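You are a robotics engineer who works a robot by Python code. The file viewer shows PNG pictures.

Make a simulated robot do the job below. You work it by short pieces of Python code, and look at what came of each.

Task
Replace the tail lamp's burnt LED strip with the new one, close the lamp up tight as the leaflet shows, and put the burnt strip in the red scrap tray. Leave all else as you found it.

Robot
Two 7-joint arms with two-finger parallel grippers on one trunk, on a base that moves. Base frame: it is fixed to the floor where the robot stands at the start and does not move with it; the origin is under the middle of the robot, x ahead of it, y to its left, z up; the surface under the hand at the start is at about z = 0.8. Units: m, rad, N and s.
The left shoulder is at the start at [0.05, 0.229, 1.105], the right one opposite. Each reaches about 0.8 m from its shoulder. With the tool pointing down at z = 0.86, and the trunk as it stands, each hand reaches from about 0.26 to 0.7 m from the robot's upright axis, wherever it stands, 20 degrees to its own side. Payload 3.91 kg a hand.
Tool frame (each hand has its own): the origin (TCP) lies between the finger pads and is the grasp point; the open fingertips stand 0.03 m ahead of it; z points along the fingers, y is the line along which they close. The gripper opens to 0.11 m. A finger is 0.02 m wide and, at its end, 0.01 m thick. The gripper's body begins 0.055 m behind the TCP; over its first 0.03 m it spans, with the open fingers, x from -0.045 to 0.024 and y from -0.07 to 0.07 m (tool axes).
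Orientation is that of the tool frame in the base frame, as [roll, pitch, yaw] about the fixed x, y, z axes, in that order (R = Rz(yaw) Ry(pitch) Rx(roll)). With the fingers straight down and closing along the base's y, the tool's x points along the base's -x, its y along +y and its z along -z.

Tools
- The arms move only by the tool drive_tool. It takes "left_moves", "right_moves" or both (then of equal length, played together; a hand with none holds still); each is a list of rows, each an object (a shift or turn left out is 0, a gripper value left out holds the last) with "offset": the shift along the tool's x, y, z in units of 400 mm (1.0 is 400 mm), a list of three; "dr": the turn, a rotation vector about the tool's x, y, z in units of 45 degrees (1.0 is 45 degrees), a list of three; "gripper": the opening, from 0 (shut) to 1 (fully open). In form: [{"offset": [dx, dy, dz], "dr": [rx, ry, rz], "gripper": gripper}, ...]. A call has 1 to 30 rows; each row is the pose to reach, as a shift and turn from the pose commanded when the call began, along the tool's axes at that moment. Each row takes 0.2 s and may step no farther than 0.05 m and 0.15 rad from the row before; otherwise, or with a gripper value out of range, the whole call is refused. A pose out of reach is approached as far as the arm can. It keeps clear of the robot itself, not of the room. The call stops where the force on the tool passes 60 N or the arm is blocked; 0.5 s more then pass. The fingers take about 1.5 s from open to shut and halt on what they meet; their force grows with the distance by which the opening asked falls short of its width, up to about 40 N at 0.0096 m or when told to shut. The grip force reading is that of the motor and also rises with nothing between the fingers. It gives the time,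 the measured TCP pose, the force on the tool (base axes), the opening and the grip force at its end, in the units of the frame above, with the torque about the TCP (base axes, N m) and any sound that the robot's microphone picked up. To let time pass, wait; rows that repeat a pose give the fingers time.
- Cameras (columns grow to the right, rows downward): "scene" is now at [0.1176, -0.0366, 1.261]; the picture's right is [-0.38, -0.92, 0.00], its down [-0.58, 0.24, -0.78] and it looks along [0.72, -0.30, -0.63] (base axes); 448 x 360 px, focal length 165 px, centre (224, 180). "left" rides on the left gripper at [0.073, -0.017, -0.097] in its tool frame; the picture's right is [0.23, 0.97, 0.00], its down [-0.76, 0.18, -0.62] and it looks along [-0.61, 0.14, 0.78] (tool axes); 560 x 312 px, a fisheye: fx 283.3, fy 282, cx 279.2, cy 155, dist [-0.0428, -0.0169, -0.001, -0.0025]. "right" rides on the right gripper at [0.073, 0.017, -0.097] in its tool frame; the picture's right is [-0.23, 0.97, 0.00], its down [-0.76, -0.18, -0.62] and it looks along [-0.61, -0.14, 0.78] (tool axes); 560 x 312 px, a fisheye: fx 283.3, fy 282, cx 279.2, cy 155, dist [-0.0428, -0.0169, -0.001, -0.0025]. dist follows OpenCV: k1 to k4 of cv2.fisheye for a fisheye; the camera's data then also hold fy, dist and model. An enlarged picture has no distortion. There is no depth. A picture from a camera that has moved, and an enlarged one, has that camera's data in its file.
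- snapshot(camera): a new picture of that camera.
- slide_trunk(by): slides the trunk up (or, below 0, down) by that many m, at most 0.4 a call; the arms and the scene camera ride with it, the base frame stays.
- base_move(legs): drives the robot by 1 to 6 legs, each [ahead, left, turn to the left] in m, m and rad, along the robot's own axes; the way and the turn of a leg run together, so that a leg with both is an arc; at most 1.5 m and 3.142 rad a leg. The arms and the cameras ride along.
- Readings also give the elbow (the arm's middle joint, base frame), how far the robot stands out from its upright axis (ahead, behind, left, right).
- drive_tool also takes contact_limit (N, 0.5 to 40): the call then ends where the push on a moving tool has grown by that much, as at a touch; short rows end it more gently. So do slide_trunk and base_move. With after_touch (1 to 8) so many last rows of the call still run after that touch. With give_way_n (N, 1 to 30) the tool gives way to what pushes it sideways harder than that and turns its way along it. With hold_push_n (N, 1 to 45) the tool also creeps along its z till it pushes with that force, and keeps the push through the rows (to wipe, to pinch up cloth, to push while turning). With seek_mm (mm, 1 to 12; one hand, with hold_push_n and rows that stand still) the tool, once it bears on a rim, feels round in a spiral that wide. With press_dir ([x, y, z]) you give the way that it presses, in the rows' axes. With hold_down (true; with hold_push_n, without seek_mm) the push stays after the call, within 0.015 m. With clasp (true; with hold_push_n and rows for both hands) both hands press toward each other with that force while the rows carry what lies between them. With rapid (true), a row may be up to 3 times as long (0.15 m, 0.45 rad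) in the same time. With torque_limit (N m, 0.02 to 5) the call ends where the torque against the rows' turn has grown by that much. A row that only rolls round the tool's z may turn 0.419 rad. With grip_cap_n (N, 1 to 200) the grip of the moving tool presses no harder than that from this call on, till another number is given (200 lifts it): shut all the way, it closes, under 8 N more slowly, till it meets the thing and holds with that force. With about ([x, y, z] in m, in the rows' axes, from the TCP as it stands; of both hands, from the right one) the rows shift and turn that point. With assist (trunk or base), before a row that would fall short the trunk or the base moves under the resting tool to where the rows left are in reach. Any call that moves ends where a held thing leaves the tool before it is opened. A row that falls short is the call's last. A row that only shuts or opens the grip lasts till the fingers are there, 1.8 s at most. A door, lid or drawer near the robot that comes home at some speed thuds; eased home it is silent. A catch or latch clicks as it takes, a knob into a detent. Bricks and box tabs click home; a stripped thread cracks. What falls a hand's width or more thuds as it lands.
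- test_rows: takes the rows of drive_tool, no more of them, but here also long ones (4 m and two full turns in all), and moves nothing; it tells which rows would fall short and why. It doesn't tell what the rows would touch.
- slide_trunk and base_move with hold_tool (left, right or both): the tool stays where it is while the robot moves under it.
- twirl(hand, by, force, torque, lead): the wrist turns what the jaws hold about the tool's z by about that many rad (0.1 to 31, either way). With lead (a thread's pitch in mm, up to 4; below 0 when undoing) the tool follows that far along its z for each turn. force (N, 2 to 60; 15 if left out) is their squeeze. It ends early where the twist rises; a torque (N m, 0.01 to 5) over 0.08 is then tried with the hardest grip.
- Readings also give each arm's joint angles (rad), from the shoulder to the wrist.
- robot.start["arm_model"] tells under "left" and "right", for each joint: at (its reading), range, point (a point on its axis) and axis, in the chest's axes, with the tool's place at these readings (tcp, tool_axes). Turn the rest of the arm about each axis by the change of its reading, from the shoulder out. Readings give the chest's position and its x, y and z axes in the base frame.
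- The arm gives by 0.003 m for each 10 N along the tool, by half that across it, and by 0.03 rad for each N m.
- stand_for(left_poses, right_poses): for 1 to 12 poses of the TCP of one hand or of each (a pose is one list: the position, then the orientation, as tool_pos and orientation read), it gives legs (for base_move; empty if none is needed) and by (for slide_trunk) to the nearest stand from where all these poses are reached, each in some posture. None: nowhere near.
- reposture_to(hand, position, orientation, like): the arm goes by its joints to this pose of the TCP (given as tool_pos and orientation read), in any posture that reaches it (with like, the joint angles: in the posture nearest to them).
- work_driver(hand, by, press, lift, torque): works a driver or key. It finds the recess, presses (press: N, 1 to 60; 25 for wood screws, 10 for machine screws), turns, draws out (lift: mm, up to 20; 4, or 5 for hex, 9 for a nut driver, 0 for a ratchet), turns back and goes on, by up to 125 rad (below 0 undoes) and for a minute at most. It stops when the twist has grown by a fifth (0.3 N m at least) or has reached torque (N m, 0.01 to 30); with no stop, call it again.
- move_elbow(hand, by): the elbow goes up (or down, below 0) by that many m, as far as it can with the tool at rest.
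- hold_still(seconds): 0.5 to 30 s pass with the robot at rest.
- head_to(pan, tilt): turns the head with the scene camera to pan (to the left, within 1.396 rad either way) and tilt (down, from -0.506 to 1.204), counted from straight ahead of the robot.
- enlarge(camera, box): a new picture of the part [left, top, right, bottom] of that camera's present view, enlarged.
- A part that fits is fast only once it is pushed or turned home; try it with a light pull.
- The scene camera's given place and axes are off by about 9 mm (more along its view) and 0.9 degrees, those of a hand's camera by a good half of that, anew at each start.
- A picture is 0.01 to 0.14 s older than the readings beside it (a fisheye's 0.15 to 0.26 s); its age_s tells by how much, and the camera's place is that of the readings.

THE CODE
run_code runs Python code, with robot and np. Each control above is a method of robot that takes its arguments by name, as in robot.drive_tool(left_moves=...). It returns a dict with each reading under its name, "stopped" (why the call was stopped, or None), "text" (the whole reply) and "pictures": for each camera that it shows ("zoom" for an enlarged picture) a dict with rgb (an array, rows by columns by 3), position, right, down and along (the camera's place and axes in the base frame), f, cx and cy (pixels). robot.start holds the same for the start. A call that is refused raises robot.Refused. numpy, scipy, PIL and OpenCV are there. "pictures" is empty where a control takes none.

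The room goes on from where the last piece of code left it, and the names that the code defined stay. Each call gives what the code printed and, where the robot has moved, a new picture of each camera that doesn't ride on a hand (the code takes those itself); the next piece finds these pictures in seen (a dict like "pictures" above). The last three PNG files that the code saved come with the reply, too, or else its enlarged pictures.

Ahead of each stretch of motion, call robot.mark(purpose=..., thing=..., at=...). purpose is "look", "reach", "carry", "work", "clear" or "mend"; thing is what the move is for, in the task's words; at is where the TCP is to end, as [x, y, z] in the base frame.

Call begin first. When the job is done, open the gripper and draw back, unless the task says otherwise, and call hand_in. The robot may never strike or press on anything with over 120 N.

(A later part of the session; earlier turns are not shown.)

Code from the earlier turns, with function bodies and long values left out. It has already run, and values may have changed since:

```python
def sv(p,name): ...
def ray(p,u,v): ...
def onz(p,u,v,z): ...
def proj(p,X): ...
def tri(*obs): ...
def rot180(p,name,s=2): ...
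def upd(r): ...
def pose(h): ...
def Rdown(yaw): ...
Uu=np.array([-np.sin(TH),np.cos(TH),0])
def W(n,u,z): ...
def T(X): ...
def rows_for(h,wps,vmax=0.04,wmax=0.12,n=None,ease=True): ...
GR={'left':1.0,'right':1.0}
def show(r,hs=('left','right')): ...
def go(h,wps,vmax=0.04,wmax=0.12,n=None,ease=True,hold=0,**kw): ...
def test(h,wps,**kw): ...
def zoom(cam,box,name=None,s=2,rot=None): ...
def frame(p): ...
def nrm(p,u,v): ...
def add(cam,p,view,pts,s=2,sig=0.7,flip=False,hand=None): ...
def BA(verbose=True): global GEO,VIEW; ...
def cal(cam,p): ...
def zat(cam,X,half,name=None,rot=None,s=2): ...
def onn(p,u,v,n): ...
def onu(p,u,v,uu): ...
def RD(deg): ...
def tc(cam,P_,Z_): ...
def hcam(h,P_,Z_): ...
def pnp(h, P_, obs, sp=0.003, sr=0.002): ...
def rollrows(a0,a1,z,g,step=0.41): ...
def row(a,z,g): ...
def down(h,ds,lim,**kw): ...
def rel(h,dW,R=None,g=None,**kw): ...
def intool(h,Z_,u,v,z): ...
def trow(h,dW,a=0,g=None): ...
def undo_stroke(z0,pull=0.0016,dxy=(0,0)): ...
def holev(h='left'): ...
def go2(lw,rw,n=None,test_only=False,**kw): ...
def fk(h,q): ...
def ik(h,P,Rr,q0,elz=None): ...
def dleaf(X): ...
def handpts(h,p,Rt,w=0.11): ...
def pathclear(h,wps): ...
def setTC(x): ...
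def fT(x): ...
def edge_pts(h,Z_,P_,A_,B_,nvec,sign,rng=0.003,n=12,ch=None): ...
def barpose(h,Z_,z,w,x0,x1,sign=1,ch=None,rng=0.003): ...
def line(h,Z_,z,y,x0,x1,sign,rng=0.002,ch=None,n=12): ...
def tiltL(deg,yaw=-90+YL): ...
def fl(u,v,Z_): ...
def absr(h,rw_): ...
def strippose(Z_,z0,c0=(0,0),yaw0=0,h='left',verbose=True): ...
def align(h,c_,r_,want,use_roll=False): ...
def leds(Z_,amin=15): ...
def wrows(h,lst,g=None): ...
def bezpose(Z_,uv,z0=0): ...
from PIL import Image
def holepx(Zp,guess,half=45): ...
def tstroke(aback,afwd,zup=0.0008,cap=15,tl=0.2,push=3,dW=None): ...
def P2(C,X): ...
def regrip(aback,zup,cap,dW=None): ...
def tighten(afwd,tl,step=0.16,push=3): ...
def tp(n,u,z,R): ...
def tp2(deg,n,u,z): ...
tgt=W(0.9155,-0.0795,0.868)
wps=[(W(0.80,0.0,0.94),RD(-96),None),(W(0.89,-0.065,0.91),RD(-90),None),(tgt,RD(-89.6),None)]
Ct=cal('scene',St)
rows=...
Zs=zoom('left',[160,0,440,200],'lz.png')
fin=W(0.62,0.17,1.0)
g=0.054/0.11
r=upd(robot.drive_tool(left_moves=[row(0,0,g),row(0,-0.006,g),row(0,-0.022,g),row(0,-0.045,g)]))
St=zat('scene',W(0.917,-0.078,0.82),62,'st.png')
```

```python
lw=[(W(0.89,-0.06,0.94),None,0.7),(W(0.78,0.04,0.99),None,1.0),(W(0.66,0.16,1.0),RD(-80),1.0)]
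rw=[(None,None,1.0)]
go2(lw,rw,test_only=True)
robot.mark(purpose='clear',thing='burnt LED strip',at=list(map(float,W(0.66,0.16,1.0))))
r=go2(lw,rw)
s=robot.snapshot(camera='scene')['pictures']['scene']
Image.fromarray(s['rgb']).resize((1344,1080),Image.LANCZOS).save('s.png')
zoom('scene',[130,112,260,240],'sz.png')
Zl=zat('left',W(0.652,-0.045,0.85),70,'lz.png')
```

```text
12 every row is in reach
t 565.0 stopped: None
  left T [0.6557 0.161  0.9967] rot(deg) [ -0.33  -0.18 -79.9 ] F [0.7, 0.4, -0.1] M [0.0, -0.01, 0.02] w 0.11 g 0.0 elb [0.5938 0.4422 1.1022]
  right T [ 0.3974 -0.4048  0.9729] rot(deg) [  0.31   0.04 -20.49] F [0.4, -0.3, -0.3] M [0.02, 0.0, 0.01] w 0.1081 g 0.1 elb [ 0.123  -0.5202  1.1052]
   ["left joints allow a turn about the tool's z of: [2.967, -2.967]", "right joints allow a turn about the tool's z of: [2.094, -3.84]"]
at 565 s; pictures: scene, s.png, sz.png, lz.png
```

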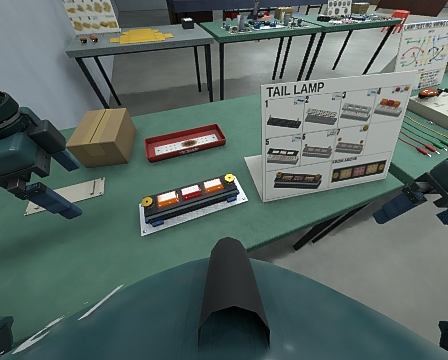

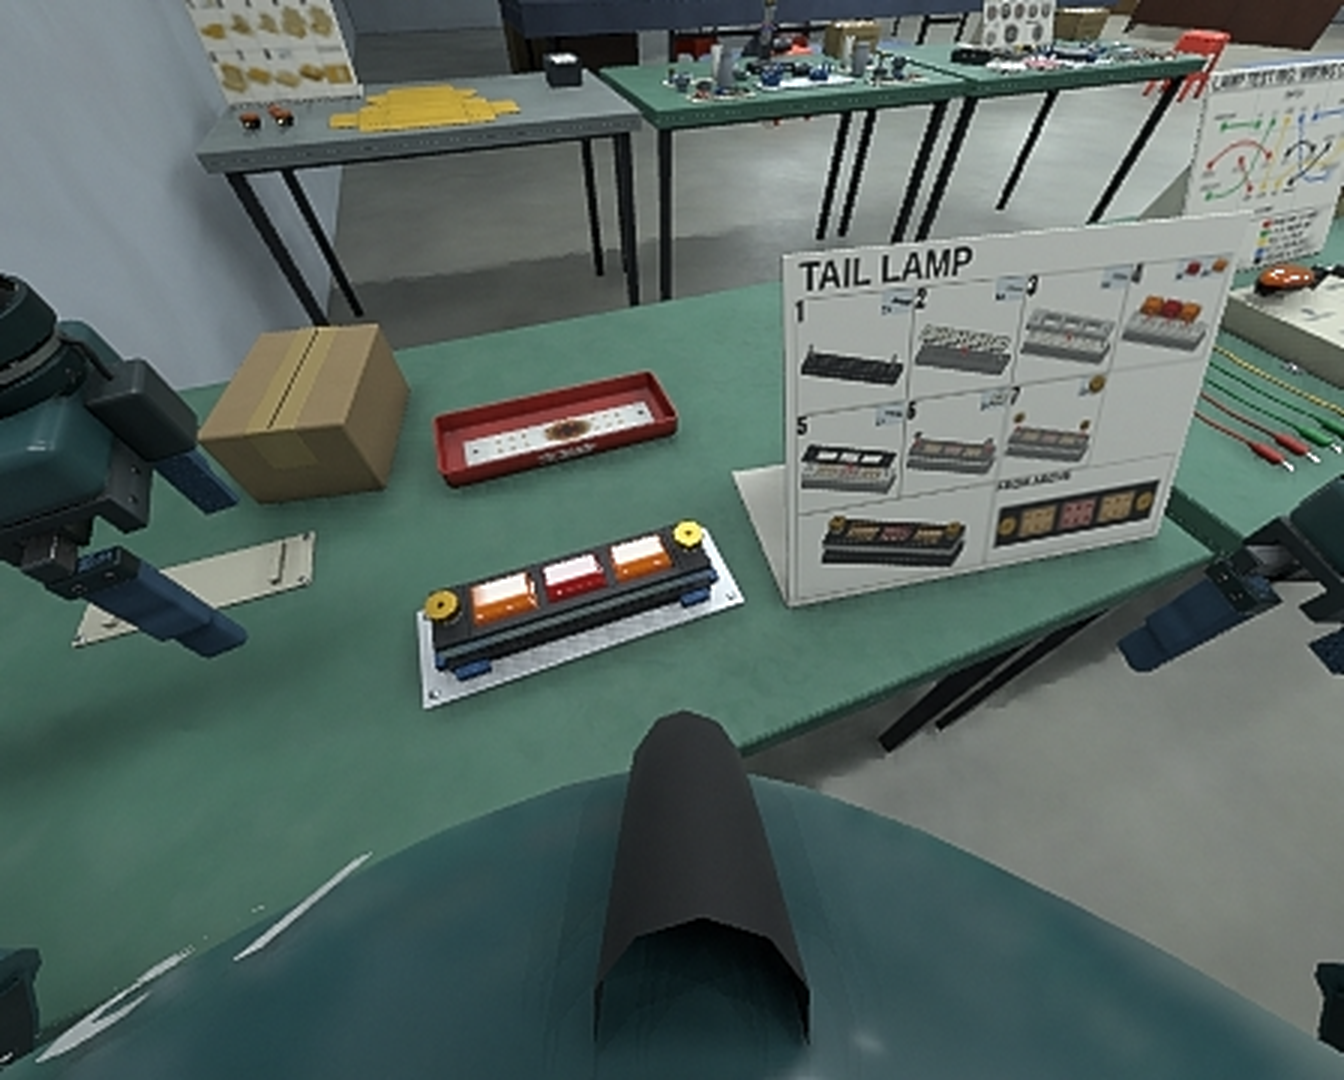

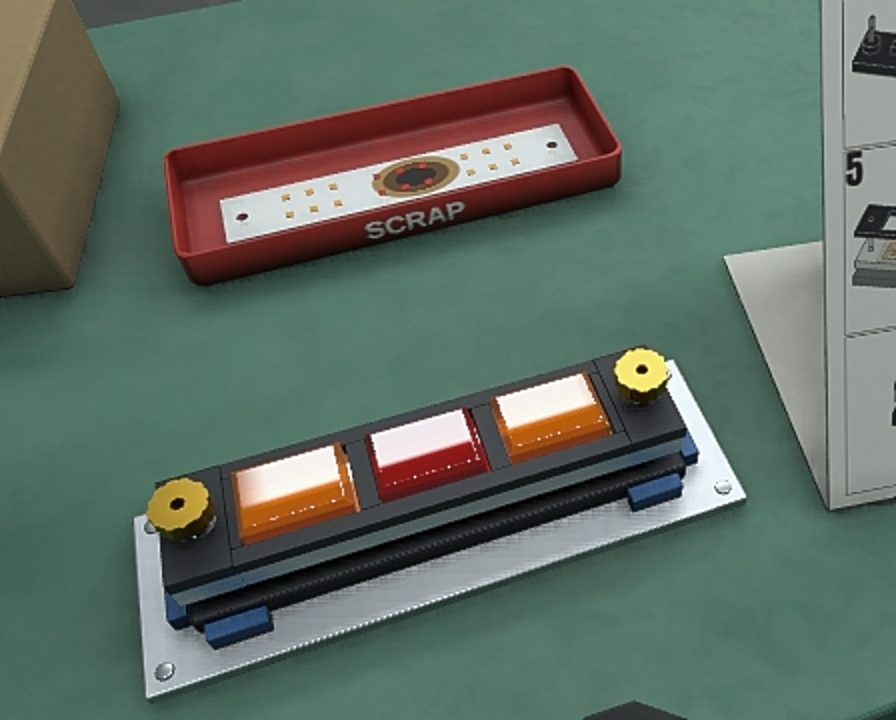

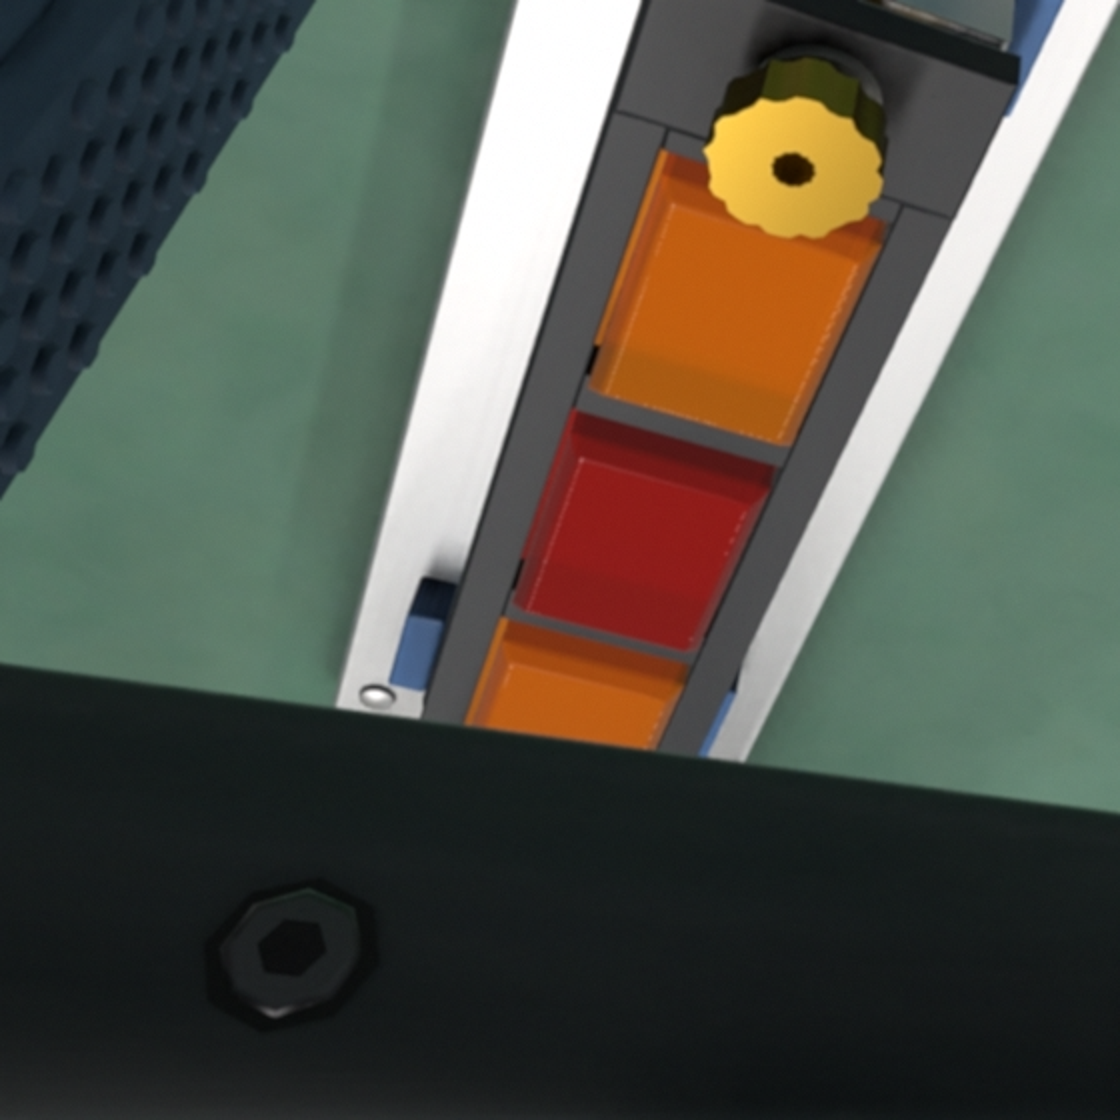

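```python
zoom('scene',[296,100,392,196],'a.png')
zoom('scene',[132,165,256,242],'b.png')
s=robot.snapshot(camera='scene')['pictures']['scene'];Cs=cal('scene',s)
print('leaflet foot',T(onz(Cs,789/3,606/3,0.80)),'box corner',T(onz(Cs,384/3,489/3,0.80)))
s0=robot.start['pictures']['scene']
print('start: leaflet foot',T(onz(s0,667/2.5,481/2.5,0.80)),'box corner',T(onz(s0,447/2.5,393/2.5,0.80)))
```

```text
leaflet foot [ 0.5872 -0.2361  0.8   ] box corner [0.8919 0.1362 0.8   ]
start: leaflet foot [ 0.5859 -0.2394  0.8   ] box corner [0.9111 0.1385 0.8   ]
at 565 s; pictures: a.png, b.png
```

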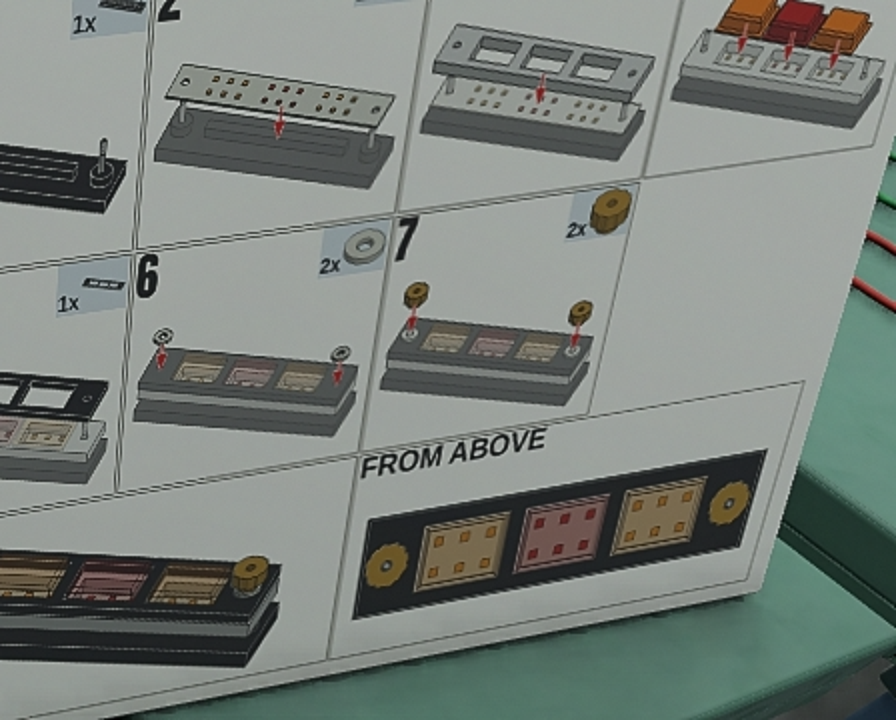

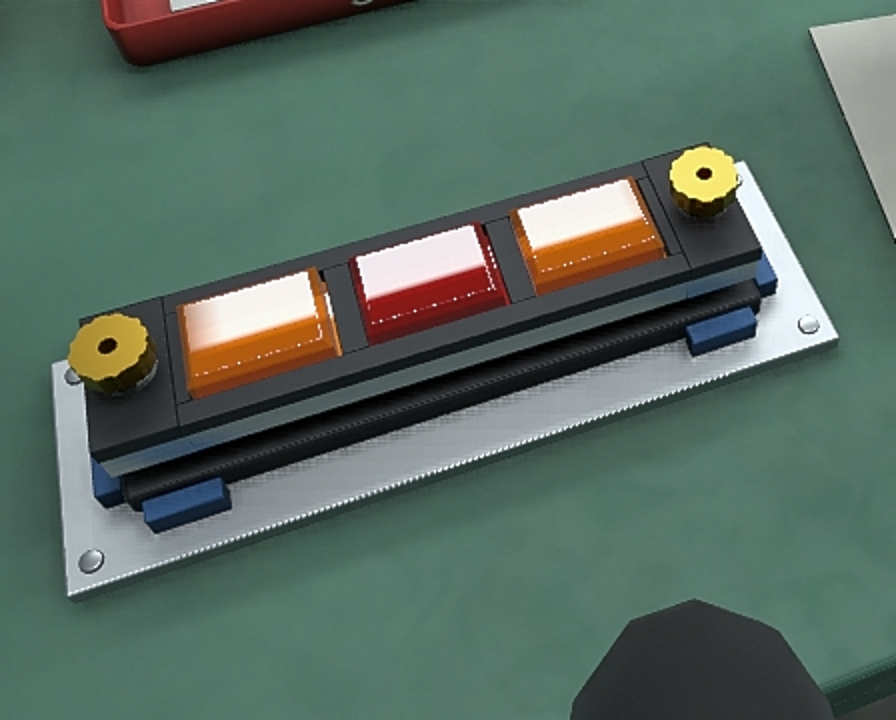

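Request:
hand_in()

```text
Handed in.
```

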